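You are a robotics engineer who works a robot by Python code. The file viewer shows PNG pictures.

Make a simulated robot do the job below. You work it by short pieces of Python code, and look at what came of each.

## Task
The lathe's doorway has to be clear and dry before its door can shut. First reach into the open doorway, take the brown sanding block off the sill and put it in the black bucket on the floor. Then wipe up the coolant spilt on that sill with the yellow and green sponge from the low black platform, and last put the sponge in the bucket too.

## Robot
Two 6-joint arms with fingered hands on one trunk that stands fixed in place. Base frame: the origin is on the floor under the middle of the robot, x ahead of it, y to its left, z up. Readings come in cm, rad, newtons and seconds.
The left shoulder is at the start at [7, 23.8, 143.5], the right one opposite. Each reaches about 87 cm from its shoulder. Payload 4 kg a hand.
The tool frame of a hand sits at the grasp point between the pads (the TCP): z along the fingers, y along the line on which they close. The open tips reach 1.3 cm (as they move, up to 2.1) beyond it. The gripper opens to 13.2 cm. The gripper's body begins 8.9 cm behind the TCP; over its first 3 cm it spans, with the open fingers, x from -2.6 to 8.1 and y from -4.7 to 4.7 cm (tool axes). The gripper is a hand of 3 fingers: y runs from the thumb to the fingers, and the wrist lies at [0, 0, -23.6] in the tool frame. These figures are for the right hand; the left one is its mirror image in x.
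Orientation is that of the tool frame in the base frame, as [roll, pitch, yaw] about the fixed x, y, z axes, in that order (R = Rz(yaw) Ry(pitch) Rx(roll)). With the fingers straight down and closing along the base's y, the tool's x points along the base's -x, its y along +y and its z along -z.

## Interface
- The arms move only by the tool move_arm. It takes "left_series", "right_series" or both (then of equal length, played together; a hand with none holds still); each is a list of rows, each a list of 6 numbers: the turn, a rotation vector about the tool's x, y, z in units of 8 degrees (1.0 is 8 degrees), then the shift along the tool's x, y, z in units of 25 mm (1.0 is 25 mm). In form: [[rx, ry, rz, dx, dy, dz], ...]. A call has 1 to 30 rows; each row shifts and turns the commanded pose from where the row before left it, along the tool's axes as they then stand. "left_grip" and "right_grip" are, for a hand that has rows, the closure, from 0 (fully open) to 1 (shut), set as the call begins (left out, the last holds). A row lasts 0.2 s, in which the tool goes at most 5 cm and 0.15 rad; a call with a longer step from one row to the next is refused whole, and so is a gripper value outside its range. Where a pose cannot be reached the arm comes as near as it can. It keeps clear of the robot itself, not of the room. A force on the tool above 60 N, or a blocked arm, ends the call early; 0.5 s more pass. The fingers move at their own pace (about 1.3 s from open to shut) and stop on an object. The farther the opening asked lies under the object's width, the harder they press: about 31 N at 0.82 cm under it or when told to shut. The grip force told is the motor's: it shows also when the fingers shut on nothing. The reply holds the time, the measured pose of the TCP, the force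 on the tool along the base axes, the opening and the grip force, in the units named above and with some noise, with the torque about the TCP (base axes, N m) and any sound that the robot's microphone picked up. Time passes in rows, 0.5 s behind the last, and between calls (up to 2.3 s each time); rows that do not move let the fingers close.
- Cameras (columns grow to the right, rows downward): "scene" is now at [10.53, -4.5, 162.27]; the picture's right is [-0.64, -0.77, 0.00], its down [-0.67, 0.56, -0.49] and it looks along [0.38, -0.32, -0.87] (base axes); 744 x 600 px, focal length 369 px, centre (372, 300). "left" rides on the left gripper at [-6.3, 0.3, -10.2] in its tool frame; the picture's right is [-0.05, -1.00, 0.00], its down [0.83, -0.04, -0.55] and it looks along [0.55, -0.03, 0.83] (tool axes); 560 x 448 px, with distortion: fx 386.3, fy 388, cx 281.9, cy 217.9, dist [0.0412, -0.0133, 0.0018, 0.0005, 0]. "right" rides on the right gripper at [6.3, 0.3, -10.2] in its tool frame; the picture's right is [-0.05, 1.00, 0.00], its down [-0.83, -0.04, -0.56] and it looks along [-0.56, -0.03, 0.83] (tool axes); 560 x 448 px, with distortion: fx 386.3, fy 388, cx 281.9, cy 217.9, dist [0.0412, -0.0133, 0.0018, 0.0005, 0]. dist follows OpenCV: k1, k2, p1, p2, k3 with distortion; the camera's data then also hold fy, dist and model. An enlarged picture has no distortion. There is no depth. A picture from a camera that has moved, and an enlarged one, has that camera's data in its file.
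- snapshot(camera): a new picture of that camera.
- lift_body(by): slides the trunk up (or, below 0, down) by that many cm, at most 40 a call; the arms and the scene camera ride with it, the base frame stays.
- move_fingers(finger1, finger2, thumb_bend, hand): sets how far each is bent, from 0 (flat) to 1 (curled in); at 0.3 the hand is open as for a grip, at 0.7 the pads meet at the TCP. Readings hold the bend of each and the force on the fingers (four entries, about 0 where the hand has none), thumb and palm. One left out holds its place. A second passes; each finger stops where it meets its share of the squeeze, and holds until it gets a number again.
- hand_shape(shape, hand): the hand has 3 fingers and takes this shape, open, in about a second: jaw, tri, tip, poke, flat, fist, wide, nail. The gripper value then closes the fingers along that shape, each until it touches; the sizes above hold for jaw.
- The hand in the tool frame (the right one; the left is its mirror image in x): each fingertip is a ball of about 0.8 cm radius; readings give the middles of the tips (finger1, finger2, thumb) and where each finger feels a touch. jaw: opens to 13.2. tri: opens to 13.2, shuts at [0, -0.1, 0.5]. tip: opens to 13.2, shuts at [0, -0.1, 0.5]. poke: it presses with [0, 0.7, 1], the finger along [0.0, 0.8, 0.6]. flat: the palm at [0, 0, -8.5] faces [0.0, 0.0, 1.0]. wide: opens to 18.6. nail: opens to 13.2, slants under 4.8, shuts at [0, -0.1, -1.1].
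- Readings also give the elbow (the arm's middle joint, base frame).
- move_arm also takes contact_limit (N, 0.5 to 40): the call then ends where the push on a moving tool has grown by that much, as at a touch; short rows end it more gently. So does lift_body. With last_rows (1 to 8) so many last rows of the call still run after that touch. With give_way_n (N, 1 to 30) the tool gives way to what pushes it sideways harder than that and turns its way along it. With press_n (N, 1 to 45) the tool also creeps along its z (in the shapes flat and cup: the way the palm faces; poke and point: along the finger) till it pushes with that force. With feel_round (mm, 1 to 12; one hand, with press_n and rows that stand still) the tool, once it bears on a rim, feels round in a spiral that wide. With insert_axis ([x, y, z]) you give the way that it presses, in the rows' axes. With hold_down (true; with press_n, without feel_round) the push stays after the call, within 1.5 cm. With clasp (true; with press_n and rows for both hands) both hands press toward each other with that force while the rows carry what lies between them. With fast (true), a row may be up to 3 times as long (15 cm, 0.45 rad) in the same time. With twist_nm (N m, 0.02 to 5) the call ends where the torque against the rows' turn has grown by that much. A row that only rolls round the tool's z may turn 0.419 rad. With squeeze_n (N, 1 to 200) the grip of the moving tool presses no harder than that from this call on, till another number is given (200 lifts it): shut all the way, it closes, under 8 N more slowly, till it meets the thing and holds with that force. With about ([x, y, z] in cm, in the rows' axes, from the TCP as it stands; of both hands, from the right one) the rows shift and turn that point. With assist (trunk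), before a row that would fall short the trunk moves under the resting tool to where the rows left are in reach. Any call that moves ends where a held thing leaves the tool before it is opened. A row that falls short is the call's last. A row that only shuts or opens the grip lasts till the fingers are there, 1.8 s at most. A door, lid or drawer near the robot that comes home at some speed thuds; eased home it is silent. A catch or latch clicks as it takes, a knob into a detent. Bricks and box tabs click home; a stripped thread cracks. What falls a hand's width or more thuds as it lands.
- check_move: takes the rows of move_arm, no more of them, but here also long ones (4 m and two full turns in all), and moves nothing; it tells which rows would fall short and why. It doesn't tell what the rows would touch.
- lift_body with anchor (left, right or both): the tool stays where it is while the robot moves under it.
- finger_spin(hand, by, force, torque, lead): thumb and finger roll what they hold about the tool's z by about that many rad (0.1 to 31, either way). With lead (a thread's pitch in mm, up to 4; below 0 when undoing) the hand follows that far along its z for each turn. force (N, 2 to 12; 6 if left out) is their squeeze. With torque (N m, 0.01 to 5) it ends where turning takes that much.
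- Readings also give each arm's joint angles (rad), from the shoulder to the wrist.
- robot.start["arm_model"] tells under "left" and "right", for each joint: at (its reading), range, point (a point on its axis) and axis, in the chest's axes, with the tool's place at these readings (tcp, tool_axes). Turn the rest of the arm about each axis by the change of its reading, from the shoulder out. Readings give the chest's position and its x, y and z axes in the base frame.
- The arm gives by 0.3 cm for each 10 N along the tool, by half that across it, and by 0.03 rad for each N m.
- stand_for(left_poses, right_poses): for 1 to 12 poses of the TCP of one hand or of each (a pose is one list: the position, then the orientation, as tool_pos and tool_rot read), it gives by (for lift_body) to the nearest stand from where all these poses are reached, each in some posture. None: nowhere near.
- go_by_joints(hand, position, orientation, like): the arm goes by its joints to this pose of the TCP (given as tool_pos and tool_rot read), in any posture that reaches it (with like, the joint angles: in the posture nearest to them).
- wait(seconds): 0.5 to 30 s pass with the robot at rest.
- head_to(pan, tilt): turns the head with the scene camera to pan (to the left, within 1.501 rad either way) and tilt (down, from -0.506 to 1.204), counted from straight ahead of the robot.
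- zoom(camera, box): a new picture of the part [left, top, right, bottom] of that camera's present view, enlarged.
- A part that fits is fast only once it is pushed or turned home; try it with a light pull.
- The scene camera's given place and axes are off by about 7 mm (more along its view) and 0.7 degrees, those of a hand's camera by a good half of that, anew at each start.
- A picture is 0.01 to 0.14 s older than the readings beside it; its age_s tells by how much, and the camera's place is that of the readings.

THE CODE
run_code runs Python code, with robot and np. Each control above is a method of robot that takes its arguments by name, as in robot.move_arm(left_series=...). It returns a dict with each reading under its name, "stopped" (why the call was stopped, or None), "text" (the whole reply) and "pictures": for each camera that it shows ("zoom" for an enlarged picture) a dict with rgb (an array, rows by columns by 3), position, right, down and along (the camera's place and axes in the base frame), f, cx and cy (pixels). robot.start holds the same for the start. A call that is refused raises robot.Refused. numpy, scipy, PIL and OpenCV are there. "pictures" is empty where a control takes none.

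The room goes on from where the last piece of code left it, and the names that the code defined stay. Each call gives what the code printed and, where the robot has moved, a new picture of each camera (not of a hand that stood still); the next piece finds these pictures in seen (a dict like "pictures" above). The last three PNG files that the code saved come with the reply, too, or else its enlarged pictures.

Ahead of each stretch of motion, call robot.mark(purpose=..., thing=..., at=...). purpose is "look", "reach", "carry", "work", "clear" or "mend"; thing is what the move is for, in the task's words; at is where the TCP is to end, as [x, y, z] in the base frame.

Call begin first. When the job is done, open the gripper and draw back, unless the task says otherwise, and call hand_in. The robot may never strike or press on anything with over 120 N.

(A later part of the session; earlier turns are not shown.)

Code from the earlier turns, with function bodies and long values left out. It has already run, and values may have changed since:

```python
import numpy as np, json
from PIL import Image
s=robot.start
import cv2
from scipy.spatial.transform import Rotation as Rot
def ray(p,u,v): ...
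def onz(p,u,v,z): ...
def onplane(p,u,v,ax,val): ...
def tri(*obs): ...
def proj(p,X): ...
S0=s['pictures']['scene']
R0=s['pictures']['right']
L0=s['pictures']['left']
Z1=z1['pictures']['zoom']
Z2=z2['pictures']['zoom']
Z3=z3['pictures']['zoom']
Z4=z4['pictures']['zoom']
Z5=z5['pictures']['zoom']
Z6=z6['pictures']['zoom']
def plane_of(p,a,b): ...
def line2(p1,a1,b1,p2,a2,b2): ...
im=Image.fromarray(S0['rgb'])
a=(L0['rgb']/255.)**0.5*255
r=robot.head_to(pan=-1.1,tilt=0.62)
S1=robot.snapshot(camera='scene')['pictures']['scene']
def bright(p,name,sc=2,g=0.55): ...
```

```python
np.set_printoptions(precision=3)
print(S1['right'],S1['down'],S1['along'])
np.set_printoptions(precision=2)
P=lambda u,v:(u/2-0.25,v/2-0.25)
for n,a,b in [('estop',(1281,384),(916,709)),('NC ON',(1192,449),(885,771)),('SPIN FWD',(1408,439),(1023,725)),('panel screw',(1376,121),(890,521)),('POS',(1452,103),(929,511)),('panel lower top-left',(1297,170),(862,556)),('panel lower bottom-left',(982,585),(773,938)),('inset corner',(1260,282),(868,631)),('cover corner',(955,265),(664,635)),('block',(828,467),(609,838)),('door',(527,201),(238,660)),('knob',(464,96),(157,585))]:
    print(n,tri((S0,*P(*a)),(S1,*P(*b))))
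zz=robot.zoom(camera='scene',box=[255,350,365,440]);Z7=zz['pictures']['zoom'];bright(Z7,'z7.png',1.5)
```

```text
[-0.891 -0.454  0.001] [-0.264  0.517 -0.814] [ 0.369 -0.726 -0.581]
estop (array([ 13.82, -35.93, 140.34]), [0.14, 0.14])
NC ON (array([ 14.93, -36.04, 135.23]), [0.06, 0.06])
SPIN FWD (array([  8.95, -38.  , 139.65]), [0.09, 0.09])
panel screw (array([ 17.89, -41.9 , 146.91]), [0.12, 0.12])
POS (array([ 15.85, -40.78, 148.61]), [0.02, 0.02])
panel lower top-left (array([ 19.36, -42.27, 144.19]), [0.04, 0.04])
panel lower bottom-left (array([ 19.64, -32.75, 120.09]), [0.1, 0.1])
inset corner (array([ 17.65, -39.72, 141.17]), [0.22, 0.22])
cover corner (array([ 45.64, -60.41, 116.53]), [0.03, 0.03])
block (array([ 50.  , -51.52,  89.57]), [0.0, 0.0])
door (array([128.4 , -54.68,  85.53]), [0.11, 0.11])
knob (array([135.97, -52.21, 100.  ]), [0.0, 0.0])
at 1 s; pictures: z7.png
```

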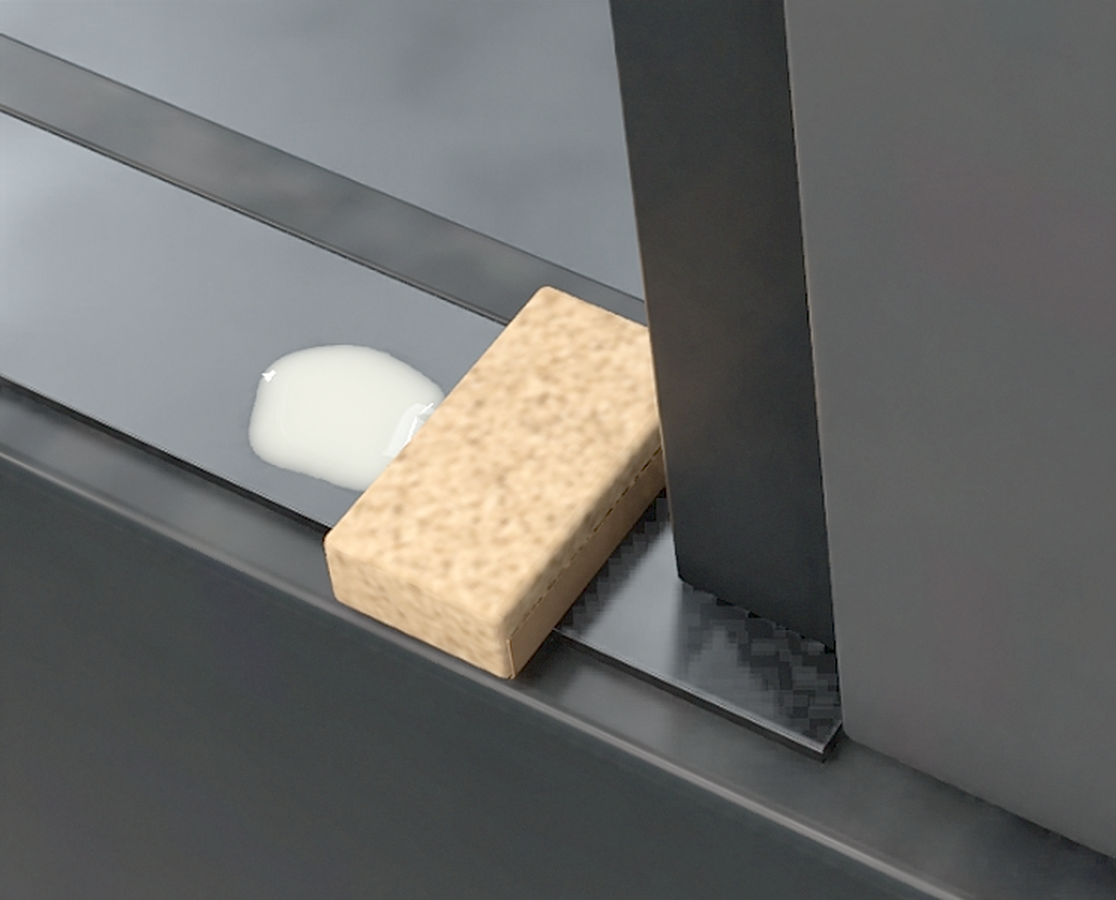

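```python
def Rm(p): return np.stack([p['right'],p['down'],p['along']],1).astype(float)
def Km(p): return np.array([[p['f'],0,p['cx']],[0,p.get('fy',p['f']),p['cy']],[0,0,1.]])
def gray(p,g=0.5): return ((cv2.cvtColor(p['rgb'],cv2.COLOR_RGB2GRAY)/255.)**g*255).astype('uint8')
H=Km(S1)@Rm(S1).T@Rm(S0)@np.linalg.inv(Km(S0))
g0=cv2.warpPerspective(gray(S0),H,(744,600),flags=cv2.INTER_CUBIC);g1=gray(S1)
pts=cv2.goodFeaturesToTrack(g0,300,0.01,7,mask=cv2.erode((g0>0).astype('uint8'),np.ones((15,15))))
M=[]
for (u,v) in pts[:,0]:
    u=int(round(u));v=int(round(v));w=7
    if u<w or v<w or u>743-w or v>599-w: continue
    t=g0[v-w:v+w+1,u-w:u+w+1]
    x0=max(u-70,0);y0=max(v-20,0)
    reg=g1[y0:min(v+90,600),x0:min(u+30,744)]
    c=cv2.matchTemplate(reg,t,cv2.TM_CCOEFF_NORMED);_,m,_,(a,b)=cv2.minMaxLoc(c)
    if m<0.88 or a in(0,c.shape[1]-1) or b in (0,c.shape[0]-1): continue
    da=0.5*(c[b,a-1]-c[b,a+1])/(c[b,a-1]-2*m+c[b,a+1]);db=0.5*(c[b-1,a]-c[b+1,a])/(c[b-1,a]-2*m+c[b+1,a])
    q=np.linalg.inv(H)@[u,v,1];q=q[:2]/q[2]
    uv1=(x0+a+da+w,y0+b+db+w)
    X,e=tri((S0,*q),(S1,*uv1))
    M.append((q,uv1,X,e[0],m))
for m in M: print(m[0],np.array(m[1]),m[2],m[3],round(m[4],2))
Image.fromarray(np.hstack([g0,g1])).save('m.png')
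```

```text
24.11] [319.26 402.26] [ 51.75 -60.21  85.16] 0.08 0.95
[455.83 327.56] [335.85 554.09] [ 15.36 -15.75 139.81] 0.36 0.97
[434.6  213.42] [318.97 391.46] [ 51.85 -60.79  88.86] 0.1 0.98
[404.28 328.68] [300.72 558.19] [ 21.03 -17.55 127.65] 0.26 0.91
[203.44 122.91] [ 50.26 362.  ] [244.46 -60.36  12.46] 0.13 0.94
[464.44  81.91] [306.04 274.91] [ 60.49 -72.61 115.77] 0.75 0.99
[706.08 217.71] [511.9  359.66] [  8.92 -38.61 139.46] 0.12 0.89
[586.43 218.99] [433.08 382.32] [ 15.94 -36.08 135.11] 0.1 0.98
[471.48  49.99] [306.05 274.8 ] [ 37.46 -42.49 139.61] 0.53 0.99
[304.25  40.75] [160.15 266.97] [ 180.97 -105.45   69.38] 0.04 0.97
[400.58 282.87] [277.8  455.13] [ 19.74 -15.66 143.6 ] 2.25 0.9
[562.19 191.81] [415.95 324.04] [ 25.41 -57.55 121.22] 2.35 0.88
[468.11  65.52] [307.02 282.81] [ 39.24 -44.82 136.43] 0.46 0.99
[448.19 329.1 ] [342.99 531.01] [ 18.18 -20.66 128.74] 0.61 0.89
[411.58 328.97] [311.15 556.91] [ 20.43 -18.12 127.51] 0.13 0.92
[441.59 336.05] [326.98 564.88] [ 16.04 -15.55 137.63] 0.41 0.91
[679.02 200.56] [488.82 351.01] [ 11.29 -39.09 139.22] 0.12 0.97
[373.09 256.99] [299.1  466.96] [ 20.2  -15.6  143.61] 2.31 0.96
[348.45 233.86] [262.03 447.99] [ 26.78 -18.29 137.51] 2.21 0.93
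[258.83  77.48] [105.95 299.15] [104.32 -45.38 109.33] 2.1 0.96
[568.67 180.55] [411.93 335.81] [ 25.25 -56.17 122.08] 0.6 0.9
[173.22  62.94] [  9.59 313.37] [235.64 -56.3   53.84] 0.05 0.95
[452.96 294.83] [388.66 512.15] [ 14.89 -17.36 142.04] 1.87 0.94
[421.87 234.58] [313.9  415.89] [ 51.84 -57.24  82.85] 0.04 0.89
[246.37  27.42] [ 86.02 258.96] [ 96.83 -42.42 124.27] 2.22 0.97
[436.32 287.16] [325.96 493.49] [ 22.09 -23.24 128.31] 0.11 0.9
[348.88  70.71] [206.95 282.02] [ 139.53 -100.03   75.1 ] 0.45 0.97
[640.17 158.88] [448.32 328.2 ] [ 15.81 -38.96 140.7 ] 0.1 0.94
[414.01 307.07] [325.86 503.05] [ 34.   -36.45  90.9 ] 0.1 0.91
[303.67 189.8 ] [202.77 416.1 ] [ 32.96 -17.99 138.3 ] 2.18 0.89
[248.47  36.64] [117.92 321.24] [ 37.47 -17.83 148.5 ] 1.59 0.96
[660.42 216.32] [483.75 364.81] [ 11.46 -39.06 137.16] 0.11 0.94
[452.68 136.62] [310.01 308.12] [ 56.54 -67.42 108.36] 1.9 0.92
[209.69 215.57] [ 60.9  469.99] [138.86 -21.88  42.18] 0.22 0.97
[474.1   36.87] [305.96 276.21] [ 31.71 -34.91 145.21] 0.76 0.99
[359.22  17.36] [209.99 240.95] [ 159.39 -122.29   81.54] 0.09 0.97
[628.3  164.57] [442.67 333.55] [ 16.31 -38.87 139.83] 0.1 0.93
[250.38  48.13] [106.04 300.93] [ 78.3  -34.53 126.86] 0.99 0.96
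[203.   207.58] [ 49.99 462.02] [150.49 -22.45  37.4 ] 0.02 0.98
[254.08  58.66] [117.05 319.87] [ 53.46 -24.44 138.37] 1.37 0.97
[340.33 225.54] [257.04 444.99] [ 22.19 -14.66 145.7 ] 2.31 0.93
[299.09 126.64] [193.01 359.01] [ 30.71 -17.67 146.28] 2.32 0.92
[685.45 182.06] [486.04 337.83] [ 11.91 -39.28 140.67] 0.08 0.96
[210.84 131.  ] [ 67.88 373.01] [133.61 -36.52  78.97] 1.4 0.92
[424.9 207.2] [309.   387.31] [ 58.17 -64.32  83.65] 0.06 0.89
[411.36 115.7 ] [283.15 309.02] [ 86.93 -87.44  86.55] 1.39 0.97
[681.94 169.34] [477.16 327.95] [ 12.92 -39.7  141.2 ] 0.21 0.96
[400.99  26.13] [249.07 241.16] [ 139.71 -129.32   82.79] 0.06 0.97
[177.32 188.12] [ 13.05 448.06] [177.22 -19.76  31.11] 0.1 0.99
[662.46 176.18] [468.11 338.88] [ 13.42 -37.64 141.21] 0.09 0.96
[421.32 226.18] [309.9  407.58] [ 52.69 -57.28  85.68] 0.1 0.97
[236.44  12.48] [ 67.97 238.04] [ 12.79  -7.56 162.96] 2.69 0.96
[722.72  84.95] [483.74 274.14] [ 14.38 -42.73 145.97] 0.42 0.92
[660.46 155.04] [460.25 322.17] [ 14.84 -39.81 141.26] 0.11 0.96
[303.75 132.34] [192.22 359.95] [ 39.84 -22.75 138.01] 2.17 0.92
[196.77 114.03] [ 40.93 355.1 ] [244.84 -58.82  19.07] 0.17 0.98
[409.78  99.91] [271.06 295.04] [ 104.81 -102.59   77.63] 0.05 0.96
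[434.74 131.89] [301.17 315.  ] [  91.91 -104.64   70.19] 0.05 0.98
[386.39  97.9 ] [245.85 296.02] [106.6  -91.65  82.69] 0.79 0.97
[373.35  89.54] [235.83 293.03] [ 130.2  -105.98   68.69] 0.01 0.96
[346.24 141.05] [215.77 346.05] [ 96.09 -65.45  82.85] 0.09 0.94
[457.83 111.9 ] [307.03 283.79] [ 43.07 -49.74 129.27] 2.36 0.99
[409.68 290.56] [329.05 480.98] [ 40.33 -43.95  81.19] 1.38 0.97
[190.87 191.11] [ 32.8 447.1] [158.02 -22.38  41.71] 0.15 0.98
[371.8  199.25] [232.04 384.94] [ 33.78 -24.32 134.38] 2.06 0.93
[170.07 191.3 ] [  8.02 451.03] [244.79 -21.41 -22.32] 0.9 0.98
[408.73 337.65] [309.84 568.13] [ 20.14 -17.48 126.87] 0.2 0.93
[469.48 273.41] [369.81 439.15] [ 34.72 -57.3   83.63] 0.2 0.94
[177.88  69.54] [ 30.99 338.94] [ 67.2  -19.33 133.44] 1.57 0.96
[459.75 186.11] [331.   348.74] [ 54.16 -71.85  92.09] 1.66 0.97
[457.62 195.9 ] [333.02 368.72] [ 48.38 -63.51  96.33] 0.36 0.97
[661.06  92.34] [452.79 283.92] [ 17.6  -42.77 143.82] 0.61 0.89
[227.58  69.39] [ 75.28 308.88] [161.47 -57.57  81.05] 0.16 0.93
[184.04  73.33] [ 39.01 340.9 ] [ 65.92 -19.61 133.38] 1.59 0.9
[289.6  116.28] [173.1  347.98] [ 45.33 -24.25 136.23] 2.13 0.88
[256.07  90.43] [109.96 322.  ] [138.02 -57.06  83.63] 0.11 0.96
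[341.59  46.69] [201.05 259.09] [ 391.01 -278.18  -65.71] 0.51 0.97
[406.84 216.42] [293.03 402.03] [ 58.36 -57.31  84.71] 0.11 0.91
[467.36 163.08] [333.01 361.69] [ 29.85 -36.15 132.19] 0.64 0.97
[306.95 141.9 ] [190.14 364.95] [ 55.33 -31.04 123.26] 1.87 0.92
[203.35  50.68] [ 46.95 297.96] [179.11 -56.63  81.22] 0.09 0.92
[615.49 178.16] [438.95 345.49] [ 16.37 -38.19 138.63] 0.09 0.91
[262.96  91.14] [118.02 321.01] [135.57 -58.53  83.92] 0.11 0.97
[411.13  11.82] [254.99 229.96] [ 139.68 -134.67   86.61] 0.11 0.98
[353.19  27.39] [206.   248.97] [ 160.2  -119.33   78.18] 0.09 0.98
[463.8  268.51] [362.95 435.99] [ 36.75 -57.42  83.45] 0.19 0.95
[705.57  76.2 ] [481.47 273.02] [ 14.87 -40.52 147.13] 0.96 0.93
[365.31 153.21] [238.8  353.07] [ 86.77 -66.04  83.36] 0.12 0.92
[378.94  62.02] [238.01 266.01] [ 234.42 -199.6     6.68] 0.32 0.98
[652.43 150.08] [453.51 319.97] [ 15.59 -39.81 141.3 ] 0.1 0.93
[198.11 212.28] [ 42.93 470.32] [149.29 -19.45  37.42] 0.04 0.93
[623.53 247.31] [509.06 427.26] [  9.75 -23.76 146.4 ] 1.61 0.94
[394.27 207.28] [279.06 396.81] [ 64.25 -58.14  82.85] 0.0 0.96
[462.75  23.74] [289.03 255.11] [ 41.88 -45.19 140.13] 0.18 0.98
[287.18  47.03] [139.79 276.93] [145.15 -76.37  89.45] 0.34 0.99
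[492.11 288.  ] [385.44 464.77] [ 19.66 -32.47 121.45] 0.1 0.9
[301.09  96.65] [161.7  317.04] [123.73 -67.    84.06] 0.03 0.91
[373.05 163.25] [245.96 359.03] [ 81.08 -64.05  84.67] 0.34 0.97
[455.58 261.78] [353.   431.97] [ 39.37 -56.96  84.01] 0.19 0.94
[424.27 125.36] [284.96 310.02] [ 80.38 -84.05  89.64] 1.03 0.98
[345.78 132.99] [213.88 339.05] [ 97.49 -66.5   84.53] 0.08 0.92
[639.31 171.68] [450.33 340.11] [ 14.9  -36.48 141.35] 0.11 0.94
[313.64 139.51] [197.06 361.  ] [ 54.7  -31.97 123.6 ] 1.88 0.96
[381.91 306.34] [270.95 489.02] [ 20.3  -14.79 140.6 ] 2.22 0.99
[410.14 222.63] [298.17 407.61] [ 55.84 -56.21  85.09] 0.06 0.95
[274.81  28.83] [124.07 265.9 ] [140.69 -70.59  98.6 ] 0.31 0.99
[382.43 199.43] [248.86 385.02] [ 41.59 -32.59 122.56] 1.78 0.95
[429.1   68.11] [281.01 268.04] [ 103.47 -109.68   87.36] 0.06 0.98
[190.09  99.01] [ 26.01 333.95] [103.79 -27.37 111.24] 2.36 0.98
[608.77 258.75] [502.06 446.33] [  9.85 -22.2  146.56] 1.57 0.94
[527.95 239.91] [405.95 374.71] [ 28.69 -64.6  100.03] 2.05 0.92
[449.79  43.85] [288.97 256.92] [ 62.32 -68.5  123.23] 0.1 0.98
[240.25  24.76] [ 79.99 260.01] [120.57 -50.77 114.11] 1.96 0.96
[393.67  39.01] [244.   252.97] [ 119.48 -106.46   92.05] 0.05 0.98
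[694.38  72.18] [454.09 267.03] [ 16.94 -42.09 146.3 ] 0.04 0.91
[484.76 110.45] [330.89 303.94] [ 41.15 -53.85 125.92] 0.09 0.89
[454.19 209.54] [332.96 362.73] [ 30.03 -36.28 128.01] 2.52 0.97
[387.13  48.82] [241.03 259.04] [ 142.2  -124.02   74.62] 0.09 0.97
[474.31 138.45] [329.86 323.17] [ 44.12 -57.48 117.52] 0.1 0.95
[180.99  79.92] [ 25.08 333.87] [139.86 -35.25  94.16] 1.01 0.98
[185.57  89.52] [ 24.07 331.87] [269.26 -64.11  22.09] 0.89 0.98
[252.99  73.66] [105.04 308.94] [134.1  -56.05  91.47] 0.02 0.94
[217.74 255.37] [ 72.84 519.02] [121.28 -14.5   38.5 ] 0.01 0.95
at 1 s; pictures: m.png
```

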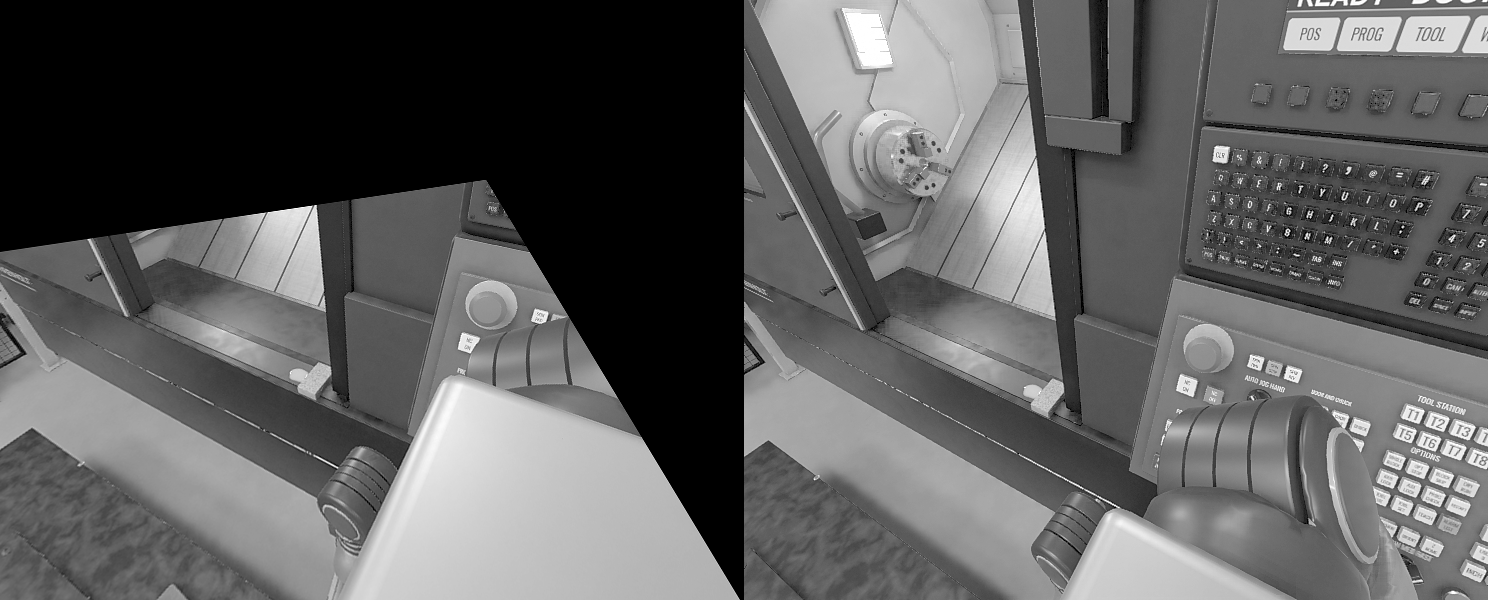

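```python
n1,_=plane_of(S1,P(862,556),P(1487,715));n2,_=plane_of(S1,P(1068,106),P(1487,114));d=np.cross(n1,n2);print('panel dir',d/np.linalg.norm(d))
ax0=np.array([7.05,-23.77,143.42]);axd=np.array([-0.7936,0,0.6085])
for uv in [(900,815),(980,806),(1080,792),(1140,797),(1200,835),(1250,930),(1268,1040),(1300,1090),(1345,1190),(830,920)]:
    o,d=ray(S1,*P(*uv));n=np.cross(d,axd);n/=np.linalg.norm(n)
    print(uv,'dist to roll axis',round(abs((o-ax0)@n),2),'to shoulder pt',np.linalg.norm(np.cross(ax0-o,d)).round(2), 'at y=-29',onplane(S1,*P(*uv),1,-29))
# panel plane
A=np.array([19.7,-33.3,119.3]);B=np.array([19.5,-42.9,143.7]);n=np.cross(B-A,[1,0,0]);n/=np.linalg.norm(n);print(n)
for nm,uv in [('jog knob',(1030,795)),('knob2',(1335,1140)),('wheel',(1420,1185)),('alarm',(1410,1048)),('red',(826,925))]:
    o,d=ray(S1,*P(*uv));t=((A-o)@n)/(d@n);print(nm,o+t*d)
zz=robot.zoom(camera='scene',box=[560,440,744,600])
AM=s['arm_model']
def fk(side,q,chest):
    m=AM[side];T=np.eye(4);pts=[];axs=[]
    for i in range(7):
        a=np.array(m['axis'][i],float);p=np.array(m['point'][i],float)
        pts.append((T@np.r_[p,1])[:3]+chest);axs.append(T[:3,:3]@a)
        if np.linalg.norm(a)<0.5: continue
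        R=Rot.from_rotvec(a/np.linalg.norm(a)*(q[i]-m['at'][i])).as_matrix()
        Ti=np.eye(4);Ti[:3,:3]=R;Ti[:3,3]=p-R@p;T=T@Ti
    return (T@np.r_[m['tcp'],1])[:3]+chest,T[:3,:3]@np.array(m['tool_axes']).T,np.array(pts),np.array(axs)
print(fk('right',s['right_joint angles'],np.array(s['chest position'])))
print('left frame feet',[onz(L0,*uv,0) for uv in [(150,130),(165,222),(200,293)]])
print([onz(L0,*uv,z) for z in (30,35) for uv in [(283,200),(370,100),(462,140)]])
```

```text
panel dir [-1. -0. -0.]
(900, 815) dist to roll axis 4.47 to shoulder pt 5.61 at y=-29 [ 12.67 -29.   140.83]
(980, 806) dist to roll axis 4.46 to shoulder pt 4.52 at y=-29 [  9.78 -29.   143.03]
(1080, 792) dist to roll axis 4.53 to shoulder pt 5.15 at y=-29 [  6.76 -29.   145.48]
(1140, 797) dist to roll axis 4.19 to shoulder pt 5.86 at y=-29 [  5.03 -29.   146.17]
(1200, 835) dist to roll axis 3.01 to shoulder pt 6.15 at y=-29 [  2.98 -29.   145.39]
(1250, 930) dist to roll axis 0.56 to shoulder pt 5.98 at y=-29 [  0.28 -29.   141.8 ]
(1268, 1040) dist to roll axis 1.98 to shoulder pt 6.11 at y=-29 [ -2.24 -29.   136.27]
(1300, 1090) dist to roll axis 2.98 to shoulder pt 6.93 at y=-29 [ -4.09 -29.   134.08]
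(1345, 1190) dist to roll axis 4.79 to shoulder pt 8.3 at y=-29 [ -7.65 -29.   128.77]
(830, 920) dist to roll axis 0.88 to shoulder pt 6.38 at y=-29 [ 15.09 -29.   131.26]
[-0.    0.93  0.37]
jog knob [  7.65 -39.09 134.02]
knob2 [-10.32 -34.6  122.61]
wheel [-13.89 -34.48 122.29]
alarm [-11.19 -36.96 128.6 ]
red [ 16.74 -34.24 121.7 ]
(array([ 21.26, -22.76,  98.21]), array([[-1.,  0.,  0.],
       [ 0.,  1., -0.],
       [-0., -0., -1.]]), array([[  7.05, -16.79, 143.42],
       [  7.05, -23.77, 143.42],
       [  1.25, -22.62, 135.83],
       [ -9.91, -19.93, 116.33],
       [  0.59, -20.68, 116.15],
       [ 21.16, -22.74, 121.85],
       [ 21.18, -22.74, 116.35]]), array([[ 0.  , -1.  , -0.  ],
       [-0.79, -0.  ,  0.61],
       [ 0.  ,  0.  ,  0.  ],
       [-0.07, -0.99, -0.1 ],
       [ 0.96, -0.1 ,  0.27],
       [-0.1 , -1.  ,  0.  ],
       [ 0.  , -0.  , -1.  ]]))
left frame feet [array([ 5.79, 60.17,  0.  ]), array([-26.56,  59.66,   0.  ]), array([-59.16,  50.05,   0.  ])]
[array([ 2.18, 21.33, 30.  ]), array([26.46,  5.04, 30.  ]), array([ 18.91, -15.98,  30.  ]), array([ 5.2 , 21.51, 35.  ]), array([27.92,  6.26, 35.  ]), array([ 20.86, -13.41,  35.  ])]
at 1 s; pictures: 012_zoom.png
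```

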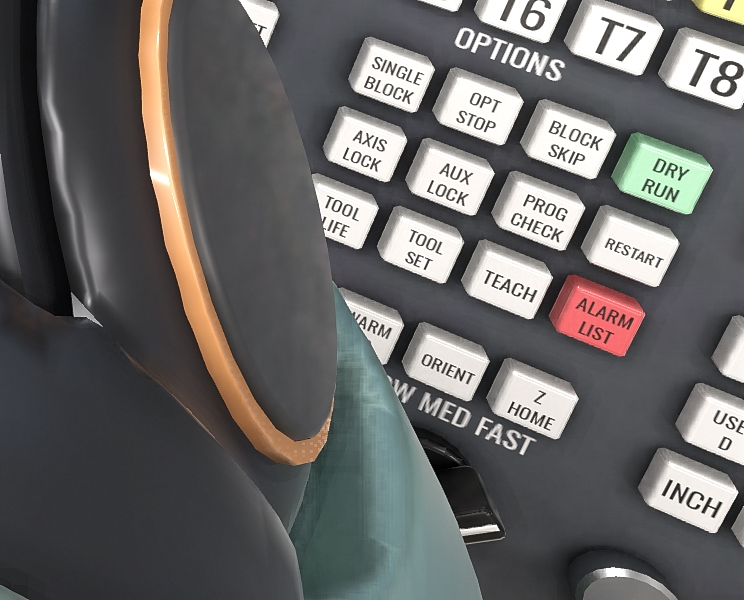

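```python
from scipy.optimize import least_squares
from scipy.interpolate import CubicSpline, PchipInterpolator
def Rt(psi,th,roll=0):
    psi,th=np.radians([psi,th])
    z=np.array([np.sin(th)*np.cos(psi),np.sin(th)*np.sin(psi),-np.cos(th)]);y=np.array([-np.sin(psi),np.cos(psi),0])
    return np.stack([np.cross(y,z),y,z],1)@Rot.from_euler('z',roll,degrees=True).as_matrix()
rng=np.array(AM['right']['range']);idx=[0,1,3,4,5,6]
def ik(p,R,zc,q0):
    ch=np.array([0.19,0.01,zc]);q0=np.array(q0,float)
    def f(x):
        q=q0.copy();q[idx]=x;t,Rr,_,_=fk('right',q,ch)
        return np.r_[t-p,20*Rot.from_matrix(Rr@R.T).as_rotvec(),0.01*(x-q0[idx])]
    lo=rng[idx,0].copy();lo[2]=0.2
    r=least_squares(f,np.clip(q0[idx],lo+1e-4,rng[idx,1]-1e-4),bounds=(lo,rng[idx,1]))
    q=q0.copy();q[idx]=r.x;return q,np.linalg.norm(r.fun[:6])
def dbox(X,lo,hi):
    d=np.maximum(np.array(lo)-X,X-np.array(hi));return np.linalg.norm(np.maximum(d,0),axis=1)+np.minimum(d.max(1),0)
OBS={'panelLo':([-60,-70,113],[20,-33,125]),'panelMid':([-60,-70,125],[20,-35,137]),'panelUp':([-60,-70,137],[20,-38,200]),
     'front':([-100,-75,0],[250,-57.5,82]),'cover':([-100,-75,82],[46,-58.5,200]),'post':([-100,-70,82],[52.5,-61.5,200]),
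     'platform':([35,-25.5,0],[170,90,35]),'base':([-28,-20,0],[29,20,33])}
BK=dict(c=np.array([26.5,-39.]),r=13.,h=26.,rb=10.)
def spheres(q,zc):
    t,R,pt,ax=fk('right',q,np.array([0.19,0.01,zc]));S=[]
    for a in np.linspace(0.2,1,6): S.append(('upper',pt[1]*(1-a)+pt[3]*a,5.5))
    for a in np.linspace(0,1,7): S.append(('fore',pt[3]*(1-a)+pt[5]*a,5.0))
    for a in (-2,2): S.append(('wristm',pt[5]+a*ax[5],4.8))
    for z in (-19,-15,-11.5): S.append(('hand',t+R@[0,0,z],4.7))
    S.append(('cam',t+R@[6.3,0,-11],2.6))
    return S
def clear(q,zc):
    S=spheres(q,zc);X=np.array([a[1] for a in S]);rr=np.array([a[2] for a in S]);out=[]
    for k,(lo,hi) in OBS.items():
        d=dbox(X,lo,hi)-rr;i=d.argmin();out.append((round(d[i],1),k,S[i][0]))
    rad=np.linalg.norm(X[:,:2]-BK['c'],axis=1);zc_=np.clip(X[:,2],0,BK['h']);rw=BK['rb']+(BK['r']-BK['rb'])*zc_/BK['h']
    d=np.hypot(rad-rw,X[:,2]-zc_)-rr;i=d.argmin();out.append((round(d[i],1),'bucket',S[i][0]))
    return [(float(a),b,c) for a,b,c in sorted(out)[:2]]
def pose(r): return np.array(r['right_tool_pos'],float),Rot.from_euler('xyz',r['right_tool_rot']).as_matrix()
def path(poses,vmax=3.8,wmax=0.125,n=None):
    # smooth path through poses [(p,R)], eased at both ends
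    Ps=np.array([p for p,_ in poses],float);R0_=poses[0][1]
    rv=np.array([Rot.from_matrix(R0_.T@R).as_rotvec() for _,R in poses])
    seg=np.maximum(np.linalg.norm(np.diff(Ps,axis=0),axis=1)/vmax,np.linalg.norm(np.diff(rv,axis=0),axis=1)/wmax)
    u=np.r_[0,np.cumsum(seg)];sp=PchipInterpolator(u,np.hstack([Ps,rv]))
    uu=np.linspace(0,u[-1],400);Y=sp(uu)
    ds=np.maximum(np.linalg.norm(np.diff(Y[:,:3],axis=0),axis=1)/vmax,np.linalg.norm(np.diff(Y[:,3:],axis=0),axis=1)/wmax)
    L=np.r_[0,np.cumsum(ds)]
    if n is None: n=int(np.ceil(L[-1]+2))
    w=np.ones(n)
    if n>=5: w[[0,-1]]=0.35;w[[1,-2]]=0.75
    elif n>=3: w[[0,-1]]=0.6
    Y=sp(np.interp(np.cumsum(w)/w.sum()*L[-1],L,uu))
    return [poses[0]]+[(y[:3],R0_@Rot.from_rotvec(y[3:]).as_matrix()) for y in Y]
def rows(pp):
    return [np.r_[Rot.from_matrix(Ra.T@Rb).as_rotvec()/np.radians(8),Ra.T@(pb-pa)/2.5].round(5).tolist() for (pa,Ra),(pb,Rb) in zip(pp[:-1],pp[1:])]
def sim(pp,zc,q,every=2):
    zs=np.broadcast_to(zc,len(pp))
    for i,((p,R),z) in enumerate(zip(pp,zs)):
        q,e=ik(p,R,z,q)
        if i%every==0 or i==len(pp)-1 or e>0.2: print(i,p.round(1),round(z),q[idx],'err %.1f'%e,clear(q,z))
    return q
cur=r
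q=np.array(cur['right_joint angles'])
W1=(np.array([52,-40,93.]),Rt(-55,42))
pp=path([pose(cur),(np.array([38,-27,96.]),Rt(-25,20)),W1]);q1=sim(pp,143.4,q)
print('sink');q2=sim([W1]*8,np.linspace(143.4,110,8),q1,1)
print('to block');q3=sim(path([W1,(np.array([57,-55,90.]),Rt(-90,38)),(np.array([57,-60,84.]),Rt(-90,38))]),110,q2)
```

```text
0 [ 21.1 -22.7  98.3] 143 [-0.65 -0.12  2.5  -0.09 -1.84 -1.67] err 0.0 [(3.5, 'panelLo', 'wristm'), (5.9, 'panelMid', 'wristm')]
2 [ 25.1 -23.1  97.8] 143 [-0.57 -0.08  2.44 -0.07 -1.79 -1.54] err 0.0 [(3.8, 'panelLo', 'wristm'), (6.3, 'panelMid', 'upper')]
4 [ 32.2 -24.8  96.9] 143 [-0.43 -0.03  2.32 -0.09 -1.67 -1.34] err 0.0 [(4.5, 'panelLo', 'upper'), (6.0, 'panelMid', 'upper')]
6 [ 38.9 -27.4  95.8] 143 [-0.31 -0.01  2.16 -0.17 -1.52 -1.13] err 0.0 [(3.9, 'panelLo', 'upper'), (5.8, 'panelMid', 'upper')]
8 [ 44.7 -31.4  94.7] 143 [-0.19  0.03  1.98 -0.29 -1.38 -0.91] err 0.0 [(3.0, 'panelLo', 'upper'), (5.3, 'panelMid', 'upper')]
10 [ 49.7 -36.7  93.6] 143 [-0.05  0.07  1.74 -0.44 -1.27 -0.66] err 0.0 [(1.7, 'panelLo', 'upper'), (4.6, 'panelMid', 'upper')]
12 [ 52. -40.  93.] 143 [ 0.04  0.1   1.59 -0.53 -1.23 -0.52] err 0.0 [(0.8, 'panelLo', 'upper'), (4.1, 'panelMid', 'upper')]
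sink
0 [ 52. -40.  93.] 143 [ 0.04  0.1   1.59 -0.53 -1.23 -0.52] err 0.0 [(0.8, 'panelLo', 'upper'), (4.1, 'panelMid', 'upper')]
1 [ 52. -40.  93.] 139 [ 0.04  0.11  1.73 -0.49 -1.36 -0.59] err 0.0 [(0.8, 'panelLo', 'upper'), (4.3, 'panelMid', 'upper')]
2 [ 52. -40.  93.] 134 [ 0.07  0.13  1.86 -0.47 -1.49 -0.66] err 0.0 [(1.0, 'panelLo', 'upper'), (4.6, 'panelMid', 'upper')]
3 [ 52. -40.  93.] 129 [ 0.12  0.14  1.95 -0.45 -1.62 -0.72] err 0.0 [(1.4, 'panelLo', 'upper'), (5.0, 'panelMid', 'upper')]
4 [ 52. -40.  93.] 124 [ 0.19  0.16  2.03 -0.43 -1.75 -0.79] err 0.0 [(1.9, 'panelLo', 'upper'), (6.7, 'panelMid', 'upper')]
5 [ 52. -40.  93.] 120 [ 0.28  0.17  2.09 -0.43 -1.88 -0.86] err 0.0 [(2.6, 'panelLo', 'upper'), (9.7, 'panelMid', 'upper')]
6 [ 52. -40.  93.] 115 [ 0.4   0.18  2.12 -0.44 -2.01 -0.94] err 0.0 [(3.4, 'panelLo', 'upper'), (13.2, 'panelMid', 'upper')]
7 [ 52. -40.  93.] 110 [ 0.47  0.1   2.14 -0.59 -2.01 -1.06] err 1.7 [(6.5, 'panelLo', 'upper'), (17.4, 'panelMid', 'upper')]
to block
0 [ 52. -40.  93.] 110 [ 0.47  0.1   2.14 -0.59 -2.01 -1.06] err 1.7 [(6.5, 'panelLo', 'upper'), (17.4, 'panelMid', 'upper')]
1 [ 52.3 -40.7  93. ] 110 [ 0.49  0.12  2.11 -0.6  -2.01 -1.03] err 1.8 [(6.4, 'panelLo', 'upper'), (17.3, 'panelMid', 'upper')]
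2 [ 53.  -42.1  92.9] 110 [ 0.52  0.15  2.03 -0.6  -2.01 -0.95] err 2.0 [(6.1, 'panelLo', 'upper'), (17.1, 'panelMid', 'upper')]
3 [ 54.  -44.2  92.8] 110 [ 0.57  0.19  1.92 -0.6  -2.01 -0.84] err 2.3 [(5.8, 'panelLo', 'upper'), (16.8, 'panelMid', 'upper')]
4 [ 54.9 -46.4  92.5] 110 [ 0.63  0.24  1.79 -0.57 -2.01 -0.73] err 2.4 [(5.3, 'panelLo', 'upper'), (16.4, 'panelMid', 'upper')]
5 [ 55.9 -48.9  92. ] 110 [ 0.7   0.29  1.64 -0.53 -2.01 -0.63] err 2.2 [(4.8, 'panelLo', 'upper'), (14.8, 'cover', 'hand')]
6 [ 56.7 -52.1  91.1] 110 [ 0.78  0.36  1.47 -0.46 -2.01 -0.53] err 1.3 [(4.2, 'panelLo', 'upper'), (12.3, 'post', 'hand')]
8 [ 57.  -57.9  87.3] 110 [ 0.77  0.48  1.33 -0.31 -1.92 -0.45] err 0.0 [(3.6, 'panelLo', 'upper'), (6.9, 'post', 'hand')]
10 [ 57. -60.  84.] 110 [ 0.73  0.51  1.26 -0.27 -1.83 -0.41] err 0.0 [(3.6, 'panelLo', 'upper'), (5.0, 'post', 'hand')]
at 1 s; pictures: none, as the robot has not moved
```

```python
qs=np.array([0.7,0.4,0,1.2,-0.3,-1.7,-0.4])
for nm,p,oo in [('block',[56.5,-60.5,83.5],[(-90,40),(-90,50)]),('blockup',[56.5,-54,90],[(-90,40),(-90,50)]),('wipeA',[59,-63.5,84.5],[(-45,40),(-65,40),(-90,40)]),('wipeB',[70,-63.5,84.5],[(-25,40),(-45,40),(-65,40),(-90,40)])]:
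    for o in oo:
        for zc in (100,106,112,118,124):
            qq,e=ik(np.array(p),Rt(*o),zc,qs);print(nm,o,zc,qq[idx],'err %.1f'%e,clear(qq,zc))
for th in (35,40,45):
    for zc in (85,88,91):
        qq,e=ik(np.array([73.3,-9.8,36.7]),Rt(-6,th),zc,[0.7,-0.2,0,0.8,0,-0.7,-1.5]);print('sponge',th,zc,qq[idx],'err %.1f'%e,clear(qq,zc))
```

```text
block (-90, 40) 100 [ 0.88  0.53  1.32 -0.34 -1.96 -0.55] err 0.0 [(4.6, 'post', 'hand'), (6.5, 'front', 'hand')]
block (-90, 40) 106 [ 0.76  0.52  1.31 -0.3  -1.88 -0.46] err 0.0 [(4.6, 'post', 'hand'), (6.5, 'front', 'hand')]
block (-90, 40) 112 [ 0.67  0.5   1.26 -0.28 -1.77 -0.38] err 0.0 [(2.4, 'panelLo', 'upper'), (4.6, 'post', 'hand')]
block (-90, 40) 118 [ 0.62  0.47  1.17 -0.29 -1.64 -0.3 ] err 0.0 [(-0.7, 'panelLo', 'upper'), (4.6, 'post', 'hand')]
block (-90, 40) 124 [ 0.6   0.43  1.02 -0.32 -1.5  -0.23] err 0.0 [(-3.2, 'panelLo', 'upper'), (4.6, 'panelMid', 'upper')]
block (-90, 50) 100 [ 0.8   0.47  1.38 -0.53 -1.89 -0.56] err 0.0 [(5.9, 'front', 'hand'), (5.9, 'post', 'hand')]
block (-90, 50) 106 [ 0.7   0.46  1.35 -0.5  -1.81 -0.46] err 0.0 [(5.9, 'front', 'hand'), (5.9, 'post', 'hand')]
block (-90, 50) 112 [ 0.62  0.44  1.28 -0.5  -1.71 -0.36] err 0.0 [(2.9, 'panelLo', 'upper'), (5.9, 'front', 'hand')]
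block (-90, 50) 118 [ 0.58  0.41  1.17 -0.51 -1.58 -0.26] err 0.0 [(0.2, 'panelLo', 'upper'), (5.9, 'front', 'hand')]
block (-90, 50) 124 [ 0.57  0.37  1.01 -0.55 -1.44 -0.15] err 0.0 [(-2.1, 'panelLo', 'upper'), (5.1, 'panelMid', 'upper')]
blockup (-90, 40) 100 [ 0.97  0.35  1.38 -0.62 -2.01 -0.66] err 3.1 [(11.1, 'post', 'hand'), (11.8, 'panelLo', 'upper')]
blockup (-90, 40) 106 [ 0.84  0.38  1.43 -0.51 -2.01 -0.56] err 1.6 [(7.0, 'panelLo', 'upper'), (10.8, 'post', 'hand')]
blockup (-90, 40) 112 [ 0.74  0.39  1.44 -0.43 -1.99 -0.47] err 0.0 [(2.9, 'panelLo', 'upper'), (10.7, 'post', 'hand')]
blockup (-90, 40) 118 [ 0.65  0.38  1.39 -0.4  -1.89 -0.37] err 0.0 [(0.2, 'panelLo', 'upper'), (8.9, 'panelMid', 'upper')]
blockup (-90, 40) 124 [ 0.58  0.36  1.31 -0.4  -1.76 -0.29] err 0.0 [(-1.9, 'panelLo', 'upper'), (5.1, 'panelMid', 'upper')]
blockup (-90, 50) 100 [ 0.91  0.32  1.47 -0.76 -2.01 -0.7 ] err 0.6 [(12.2, 'post', 'hand'), (12.3, 'panelLo', 'upper')]
blockup (-90, 50) 106 [ 0.79  0.33  1.48 -0.68 -1.98 -0.6 ] err 0.0 [(7.5, 'panelLo', 'upper'), (12.1, 'post', 'hand')]
blockup (-90, 50) 112 [ 0.68  0.32  1.46 -0.65 -1.9  -0.49] err 0.0 [(3.4, 'panelLo', 'upper'), (12.1, 'post', 'hand')]
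blockup (-90, 50) 118 [ 0.6   0.3   1.4  -0.63 -1.8  -0.37] err 0.0 [(1.2, 'panelLo', 'upper'), (9.4, 'panelMid', 'upper')]
blockup (-90, 50) 124 [ 0.54  0.28  1.3  -0.63 -1.69 -0.27] err 0.0 [(-0.6, 'panelLo', 'upper'), (5.6, 'panelMid', 'upper')]
wipeA (-45, 40) 100 [ 0.65  0.9   1.51  0.42 -1.62 -1.  ] err 0.0 [(-1.2, 'post', 'hand'), (-0.5, 'cover', 'wristm')]
wipeA (-45, 40) 106 [ 0.51  0.9   1.51  0.43 -1.49 -0.93] err 0.0 [(-1.2, 'post', 'hand'), (-0.5, 'cover', 'wristm')]
wipeA (-45, 40) 112 [ 0.41  0.86  1.47  0.39 -1.36 -0.9 ] err 0.0 [(-1.2, 'post', 'hand'), (-0.4, 'cover', 'wristm')]
wipeA (-45, 40) 118 [ 0.35  0.79  1.39  0.33 -1.23 -0.89] err 0.0 [(-3.1, 'panelLo', 'upper'), (-1.2, 'post', 'hand')]
wipeA (-45, 40) 124 [ 0.32  0.71  1.27  0.26 -1.09 -0.9 ] err 0.0 [(-5.1, 'panelLo', 'upper'), (-1.2, 'post', 'hand')]
wipeA (-65, 40) 100 [ 0.8   0.7   1.4   0.02 -1.77 -0.83] err 0.0 [(1.1, 'post', 'hand'), (4.4, 'cover', 'wristm')]
wipeA (-65, 40) 106 [ 0.67  0.7   1.4   0.05 -1.66 -0.75] err 0.0 [(1.1, 'post', 'hand'), (4.4, 'cover', 'wristm')]
wipeA (-65, 40) 112 [ 0.57  0.67  1.36  0.04 -1.55 -0.69] err 0.0 [(1.1, 'post', 'hand'), (1.6, 'panelLo', 'upper')]
wipeA (-65, 40) 118 [ 0.51  0.63  1.28  0.   -1.41 -0.64] err 0.0 [(-2.0, 'panelLo', 'upper'), (1.1, 'post', 'hand')]
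wipeA (-65, 40) 124 [ 0.48  0.58  1.15 -0.05 -1.26 -0.61] err 0.0 [(-4.8, 'panelLo', 'upper'), (1.1, 'post', 'hand')]
wipeA (-90, 40) 100 [ 1.02  0.52  1.09 -0.38 -1.84 -0.58] err 0.0 [(3.7, 'post', 'hand'), (6.5, 'front', 'cam')]
wipeA (-90, 40) 106 [ 0.9   0.52  1.08 -0.33 -1.76 -0.49] err 0.0 [(3.7, 'post', 'hand'), (6.1, 'panelLo', 'upper')]
wipeA (-90, 40) 112 [ 0.82  0.5   1.04 -0.32 -1.66 -0.41] err 0.0 [(2.0, 'panelLo', 'upper'), (3.7, 'post', 'hand')]
wipeA (-90, 40) 118 [ 0.77  0.48  0.93 -0.32 -1.53 -0.33] err 0.0 [(-1.3, 'panelLo', 'upper'), (3.7, 'post', 'hand')]
wipeA (-90, 40) 124 [ 0.77  0.44  0.75 -0.36 -1.37 -0.25] err 0.0 [(-3.4, 'panelLo', 'upper'), (3.7, 'post', 'hand')]
wipeB (-25, 40) 100 [ 1.05  0.68  0.94  0.36 -1.36 -1.57] err 0.0 [(-0.9, 'post', 'wristm'), (1.0, 'cover', 'fore')]
wipeB (-25, 40) 106 [ 0.93  0.68  0.93  0.4  -1.25 -1.55] err 0.0 [(-0.9, 'post', 'wristm'), (0.9, 'cover', 'fore')]
wipeB (-25, 40) 112 [ 0.85  0.66  0.88  0.41 -1.12 -1.55] err 0.0 [(-0.9, 'post', 'wristm'), (1.0, 'panelLo', 'upper')]
wipeB (-25, 40) 118 [ 0.82  0.62  0.75  0.42 -0.96 -1.58] err 0.0 [(-2.9, 'panelLo', 'upper'), (-0.9, 'post', 'wristm')]
wipeB (-25, 40) 124 [ 0.87  0.57  0.49  0.42 -0.76 -1.67] err 0.0 [(-5.3, 'panelLo', 'upper'), (-1.0, 'post', 'wristm')]
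wipeB (-45, 40) 100 [ 1.1   0.57  0.91  0.02 -1.4  -1.21] err 0.0 [(4.3, 'post', 'wristm'), (4.7, 'front', 'cam')]
wipeB (-45, 40) 106 [ 0.99  0.57  0.91  0.05 -1.3  -1.17] err 0.0 [(4.4, 'post', 'wristm'), (4.7, 'front', 'cam')]
wipeB (-45, 40) 112 [ 0.91  0.55  0.85  0.05 -1.18 -1.13] err 0.0 [(1.4, 'panelLo', 'upper'), (4.4, 'post', 'wristm')]
wipeB (-45, 40) 118 [ 0.88  0.52  0.71  0.03 -1.02 -1.1 ] err 0.0 [(-2.4, 'panelLo', 'upper'), (4.4, 'post', 'wristm')]
wipeB (-45, 40) 124 [ 0.95  0.49  0.42 -0.03 -0.78 -1.08] err 0.0 [(-4.1, 'panelLo', 'upper'), (2.9, 'panelMid', 'upper')]
wipeB (-65, 40) 100 [ 1.27  0.45  0.64 -0.32 -1.4  -0.87] err 0.0 [(5.8, 'front', 'cam'), (9.6, 'post', 'wristm')]
wipeB (-65, 40) 106 [ 1.16  0.45  0.63 -0.3  -1.31 -0.81] err 0.0 [(5.3, 'panelLo', 'upper'), (5.8, 'front', 'cam')]
wipeB (-65, 40) 112 [ 1.11  0.44  0.53 -0.3  -1.18 -0.74] err 0.0 [(0.8, 'panelLo', 'upper'), (5.8, 'front', 'cam')]
wipeB (-65, 40) 118 [ 1.19  0.42  0.2  -0.4  -0.94 -0.63] err 0.2 [(-2.5, 'panelLo', 'upper'), (5.8, 'front', 'cam')]
wipeB (-65, 40) 124 [ 1.09  0.41  0.2  -0.4  -0.81 -0.57] err 1.5 [(-2.7, 'panelLo', 'upper'), (2.7, 'panelMid', 'upper')]
wipeB (-90, 40) 100 [ 1.5   0.38  0.2  -0.62 -1.35 -0.37] err 2.5 [(6.5, 'front', 'hand'), (7.7, 'panelLo', 'upper')]
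wipeB (-90, 40) 106 [ 1.4   0.38  0.2  -0.59 -1.28 -0.32] err 2.5 [(3.5, 'panelLo', 'upper'), (6.7, 'front', 'hand')]
wipeB (-90, 40) 112 [ 1.3   0.38  0.2  -0.57 -1.19 -0.26] err 2.9 [(-0.2, 'panelLo', 'upper'), (6.9, 'front', 'hand')]
wipeB (-90, 40) 118 [ 1.2   0.38  0.2  -0.55 -1.09 -0.2 ] err 3.8 [(-1.8, 'panelLo', 'upper'), (6.5, 'panelMid', 'upper')]
wipeB (-90, 40) 124 [ 1.11  0.37  0.2  -0.53 -0.99 -0.14] err 5.0 [(-2.0, 'panelLo', 'upper'), (2.9, 'panelMid', 'upper')]
sponge 35 85 [ 0.73 -0.26  0.66 -0.44 -0.84 -1.14] err 0.0 [(4.5, 'platform', 'cam'), (25.3, 'base', 'fore')]
sponge 35 88 [ 0.83 -0.25  0.38 -0.5  -0.67 -1.03] err 0.0 [(4.5, 'platform', 'cam'), (25.2, 'panelLo', 'upper')]
sponge 35 91 [ 0.88 -0.23  0.2  -0.56 -0.53 -0.93] err 1.1 [(4.8, 'platform', 'cam'), (22.1, 'panelLo', 'upper')]
sponge 40 85 [ 0.65 -0.28  0.74 -0.5  -0.77 -1.12] err 0.0 [(3.5, 'platform', 'cam'), (23.4, 'base', 'fore')]
sponge 40 88 [ 0.72 -0.26  0.53 -0.57 -0.64 -1.01] err 0.0 [(3.5, 'platform', 'cam'), (25.7, 'panelLo', 'upper')]
sponge 40 91 [ 0.85 -0.24  0.2  -0.72 -0.46 -0.78] err 0.6 [(3.7, 'platform', 'cam'), (22.3, 'panelLo', 'upper')]
sponge 45 85 [ 0.59 -0.28  0.8  -0.58 -0.68 -1.08] err 0.0 [(2.4, 'platform', 'cam'), (21.7, 'base', 'fore')]
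sponge 45 88 [ 0.65 -0.27  0.6  -0.67 -0.57 -0.95] err 0.0 [(2.4, 'platform', 'cam'), (24.6, 'base', 'fore')]
sponge 45 91 [ 0.82 -0.25  0.2  -0.95 -0.39 -0.58] err 0.3 [(2.6, 'platform', 'cam'), (22.4, 'panelLo', 'upper')]
at 1 s; pictures: none, as the robot has not moved
```

```python
W1=(np.array([54,-38,90.]),Rt(-60,50))
pp=path([pose(cur),(np.array([39,-26,94.]),Rt(-28,26)),W1]);q1=sim(pp,143.4,q)
print('sink');q2=sim([W1]*8,np.linspace(143.4,105,8),q1,1)
print('to block');q3=sim(path([W1,(np.array([56.5,-53,88.]),Rt(-88,50)),(np.array([56.5,-60,83.5]),Rt(-90,50))]),105,q2)
rw=rows(pp);print(len(rw));c=robot.check_move(right_series=rw);print(c['text'] if isinstance(c,dict) else c)
```

```text
0 [ 21.1 -22.7  98.3] 143 [-0.65 -0.12  2.5  -0.09 -1.84 -1.67] err 0.0 [(3.5, 'panelLo', 'wristm'), (5.9, 'panelMid', 'wristm')]
2 [ 24.9 -22.9  97.4] 143 [-0.6  -0.11  2.44 -0.1  -1.75 -1.57] err 0.0 [(3.9, 'panelLo', 'wristm'), (6.5, 'panelMid', 'upper')]
4 [ 31.5 -24.   95.8] 143 [-0.5  -0.13  2.32 -0.17 -1.55 -1.39] err 0.0 [(5.6, 'panelLo', 'wristm'), (6.5, 'panelMid', 'upper')]
6 [ 37.9 -25.7  94.3] 143 [-0.39 -0.14  2.15 -0.29 -1.36 -1.19] err 0.0 [(6.4, 'panelLo', 'upper'), (6.6, 'panelMid', 'upper')]
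8 [ 43.8 -28.3  92.8] 143 [-0.26 -0.14  1.95 -0.46 -1.2  -0.93] err 0.0 [(6.2, 'panelLo', 'upper'), (6.6, 'panelMid', 'upper')]
10 [ 49.1 -32.6  91.4] 143 [-0.09 -0.09  1.69 -0.66 -1.12 -0.61] err 0.0 [(5.4, 'panelLo', 'upper'), (6.3, 'panelMid', 'upper')]
12 [ 53.2 -37.   90.2] 143 [ 0.08 -0.04  1.39 -0.84 -1.1  -0.31] err 0.0 [(4.7, 'panelLo', 'upper'), (6.0, 'panelMid', 'upper')]
13 [ 54. -38.  90.] 143 [ 0.12 -0.03  1.32 -0.88 -1.1  -0.25] err 0.0 [(4.5, 'panelLo', 'upper'), (5.9, 'panelMid', 'upper')]
sink
0 [ 54. -38.  90.] 143 [ 0.12 -0.03  1.32 -0.88 -1.1  -0.25] err 0.0 [(4.5, 'panelLo', 'upper'), (5.9, 'panelMid', 'upper')]
1 [ 54. -38.  90.] 138 [ 0.1  -0.04  1.52 -0.83 -1.22 -0.4 ] err 0.0 [(4.3, 'panelLo', 'upper'), (6.0, 'panelMid', 'upper')]
2 [ 54. -38.  90.] 132 [ 0.11 -0.05  1.69 -0.79 -1.34 -0.53] err 0.0 [(4.1, 'panelLo', 'upper'), (6.0, 'panelMid', 'upper')]
3 [ 54. -38.  90.] 127 [ 0.15 -0.05  1.82 -0.78 -1.46 -0.65] err 0.0 [(4.1, 'panelLo', 'upper'), (6.8, 'panelMid', 'upper')]
4 [ 54. -38.  90.] 121 [ 0.21 -0.06  1.92 -0.78 -1.58 -0.77] err 0.0 [(4.1, 'panelLo', 'upper'), (9.6, 'panelMid', 'upper')]
5 [ 54. -38.  90.] 116 [ 0.3  -0.07  2.   -0.8  -1.7  -0.88] err 0.0 [(4.6, 'panelLo', 'upper'), (13.4, 'panelMid', 'upper')]
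6 [ 54. -38.  90.] 110 [ 0.42 -0.07  2.04 -0.83 -1.81 -1.  ] err 0.0 [(7.1, 'panelLo', 'upper'), (17.7, 'panelMid', 'upper')]
7 [ 54. -38.  90.] 105 [ 0.56 -0.07  2.06 -0.87 -1.92 -1.11] err 0.0 [(10.8, 'panelLo', 'upper'), (22.2, 'panelMid', 'upper')]
to block
0 [ 54. -38.  90.] 105 [ 0.56 -0.07  2.06 -0.87 -1.92 -1.11] err 0.0 [(10.8, 'panelLo', 'upper'), (22.2, 'panelMid', 'upper')]
2 [ 54.7 -40.8  89.9] 105 [ 0.61  0.02  1.95 -0.85 -1.96 -0.99] err 0.0 [(10.3, 'panelLo', 'upper'), (21.6, 'cover', 'hand')]
4 [ 56.  -46.9  89.3] 105 [ 0.7   0.17  1.71 -0.79 -2.   -0.75] err 0.0 [(9.3, 'panelLo', 'upper'), (17.3, 'cover', 'hand')]
6 [ 56.5 -53.9  87.7] 105 [ 0.75  0.33  1.51 -0.66 -1.96 -0.59] err 0.0 [(8.4, 'panelLo', 'upper'), (12.2, 'cover', 'hand')]
8 [ 56.5 -59.1  84.3] 105 [ 0.72  0.44  1.39 -0.54 -1.86 -0.49] err 0.0 [(7.2, 'post', 'hand'), (7.4, 'front', 'hand')]
9 [ 56.5 -60.   83.5] 105 [ 0.71  0.45  1.37 -0.51 -1.83 -0.48] err 0.0 [(6.2, 'front', 'hand'), (6.4, 'post', 'hand')]
13
every row is in reach
right fingertips at the last pose, as now bent (base frame): [[60.2, -34.0, 88.8], [61.0, -35.3, 90.6], [47.7, -42.0, 89.8]]
at 1 s; pictures: scene
```

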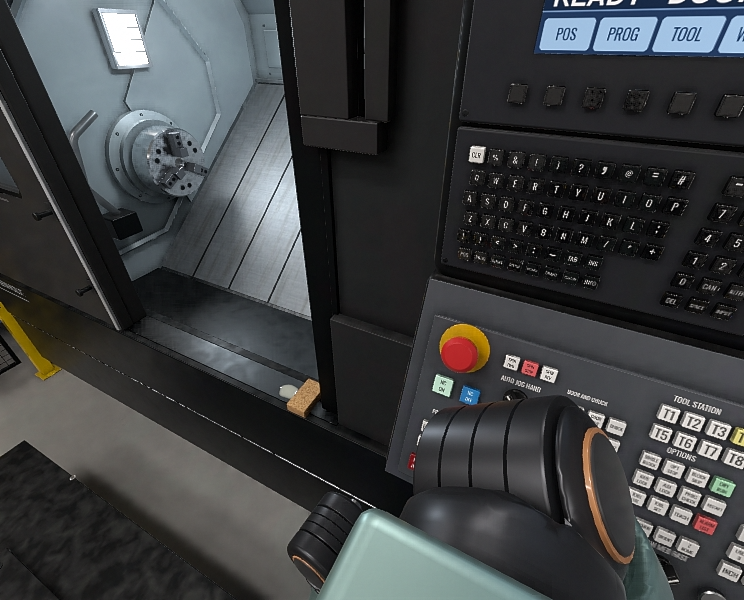

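```python
def show(r):
    print('t',r['clock'],'stopped',r['stopped'])
    print('pos',r['right_tool_pos'],'rot',r['right_tool_rot'],'F',r['right_contact_force'],'T',r['right_wrist_torque'])
    print('width',r['right_gripper_width'],'grip',r['right_finger_force'],r['right_finger forces'],'tips',r['right_fingertips'])
    print('q',r['right_joint angles'],'elbow',r['right_elbow'],'chest',r['chest position'],'left',r['left_tool_pos'],r['left_contact_force'])
    for l in r['text'].split('\n'):
        if not l.startswith(('left_','right_','clock','trunk travel','chest','head pan')) or 'touch' in l: print('  >',l)
W1=(np.array([54,-38,89.]),Rt(-60,50))
pp=path([pose(cur),(np.array([39,-26,93.5]),Rt(-28,26)),W1])
robot.mark(purpose='reach',thing='brown sanding block',at=W1[0].tolist())
cur=robot.move_arm(right_series=rows(pp));show(cur)
R1=cur['pictures']['right'];S2=cur['pictures']['scene']
```

```text
t 4.3 stopped None
pos [54.13, -38.05, 88.89] rot [-3.138, 0.876, 2.096] F [0.4, -0.3, -0.5] T [-0.03, 0.01, 0.01]
width 13.21 grip 0.0 [0.0, 0.0, 0.1, 0.0, 0.0, 0.0] tips [[1.17, 7.41, 0.52], [-1.26, 7.42, 0.48], [0.0, -7.52, 0.36]]
q [0.131, -0.033, 0.0, 1.281, -0.899, -1.077, -0.215] elbow [13.85, -22.74, 111.97] chest [0.3, 0.04, 143.57] left [43.21, 23.76, 98.18] [0.5, -0.9, -0.1]
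  > right joints allow a turn about the tool's z of: [3.142, -2.793]
Traceback (most recent call last):
  File "code12", line 13, in <module>
    R1=cur['pictures']['right'];S2=cur['pictures']['scene']
       ~~~~~~~~~~~~~~~^^^^^^^^^
KeyError: 'right'
at 4 s; pictures: scene, right
```

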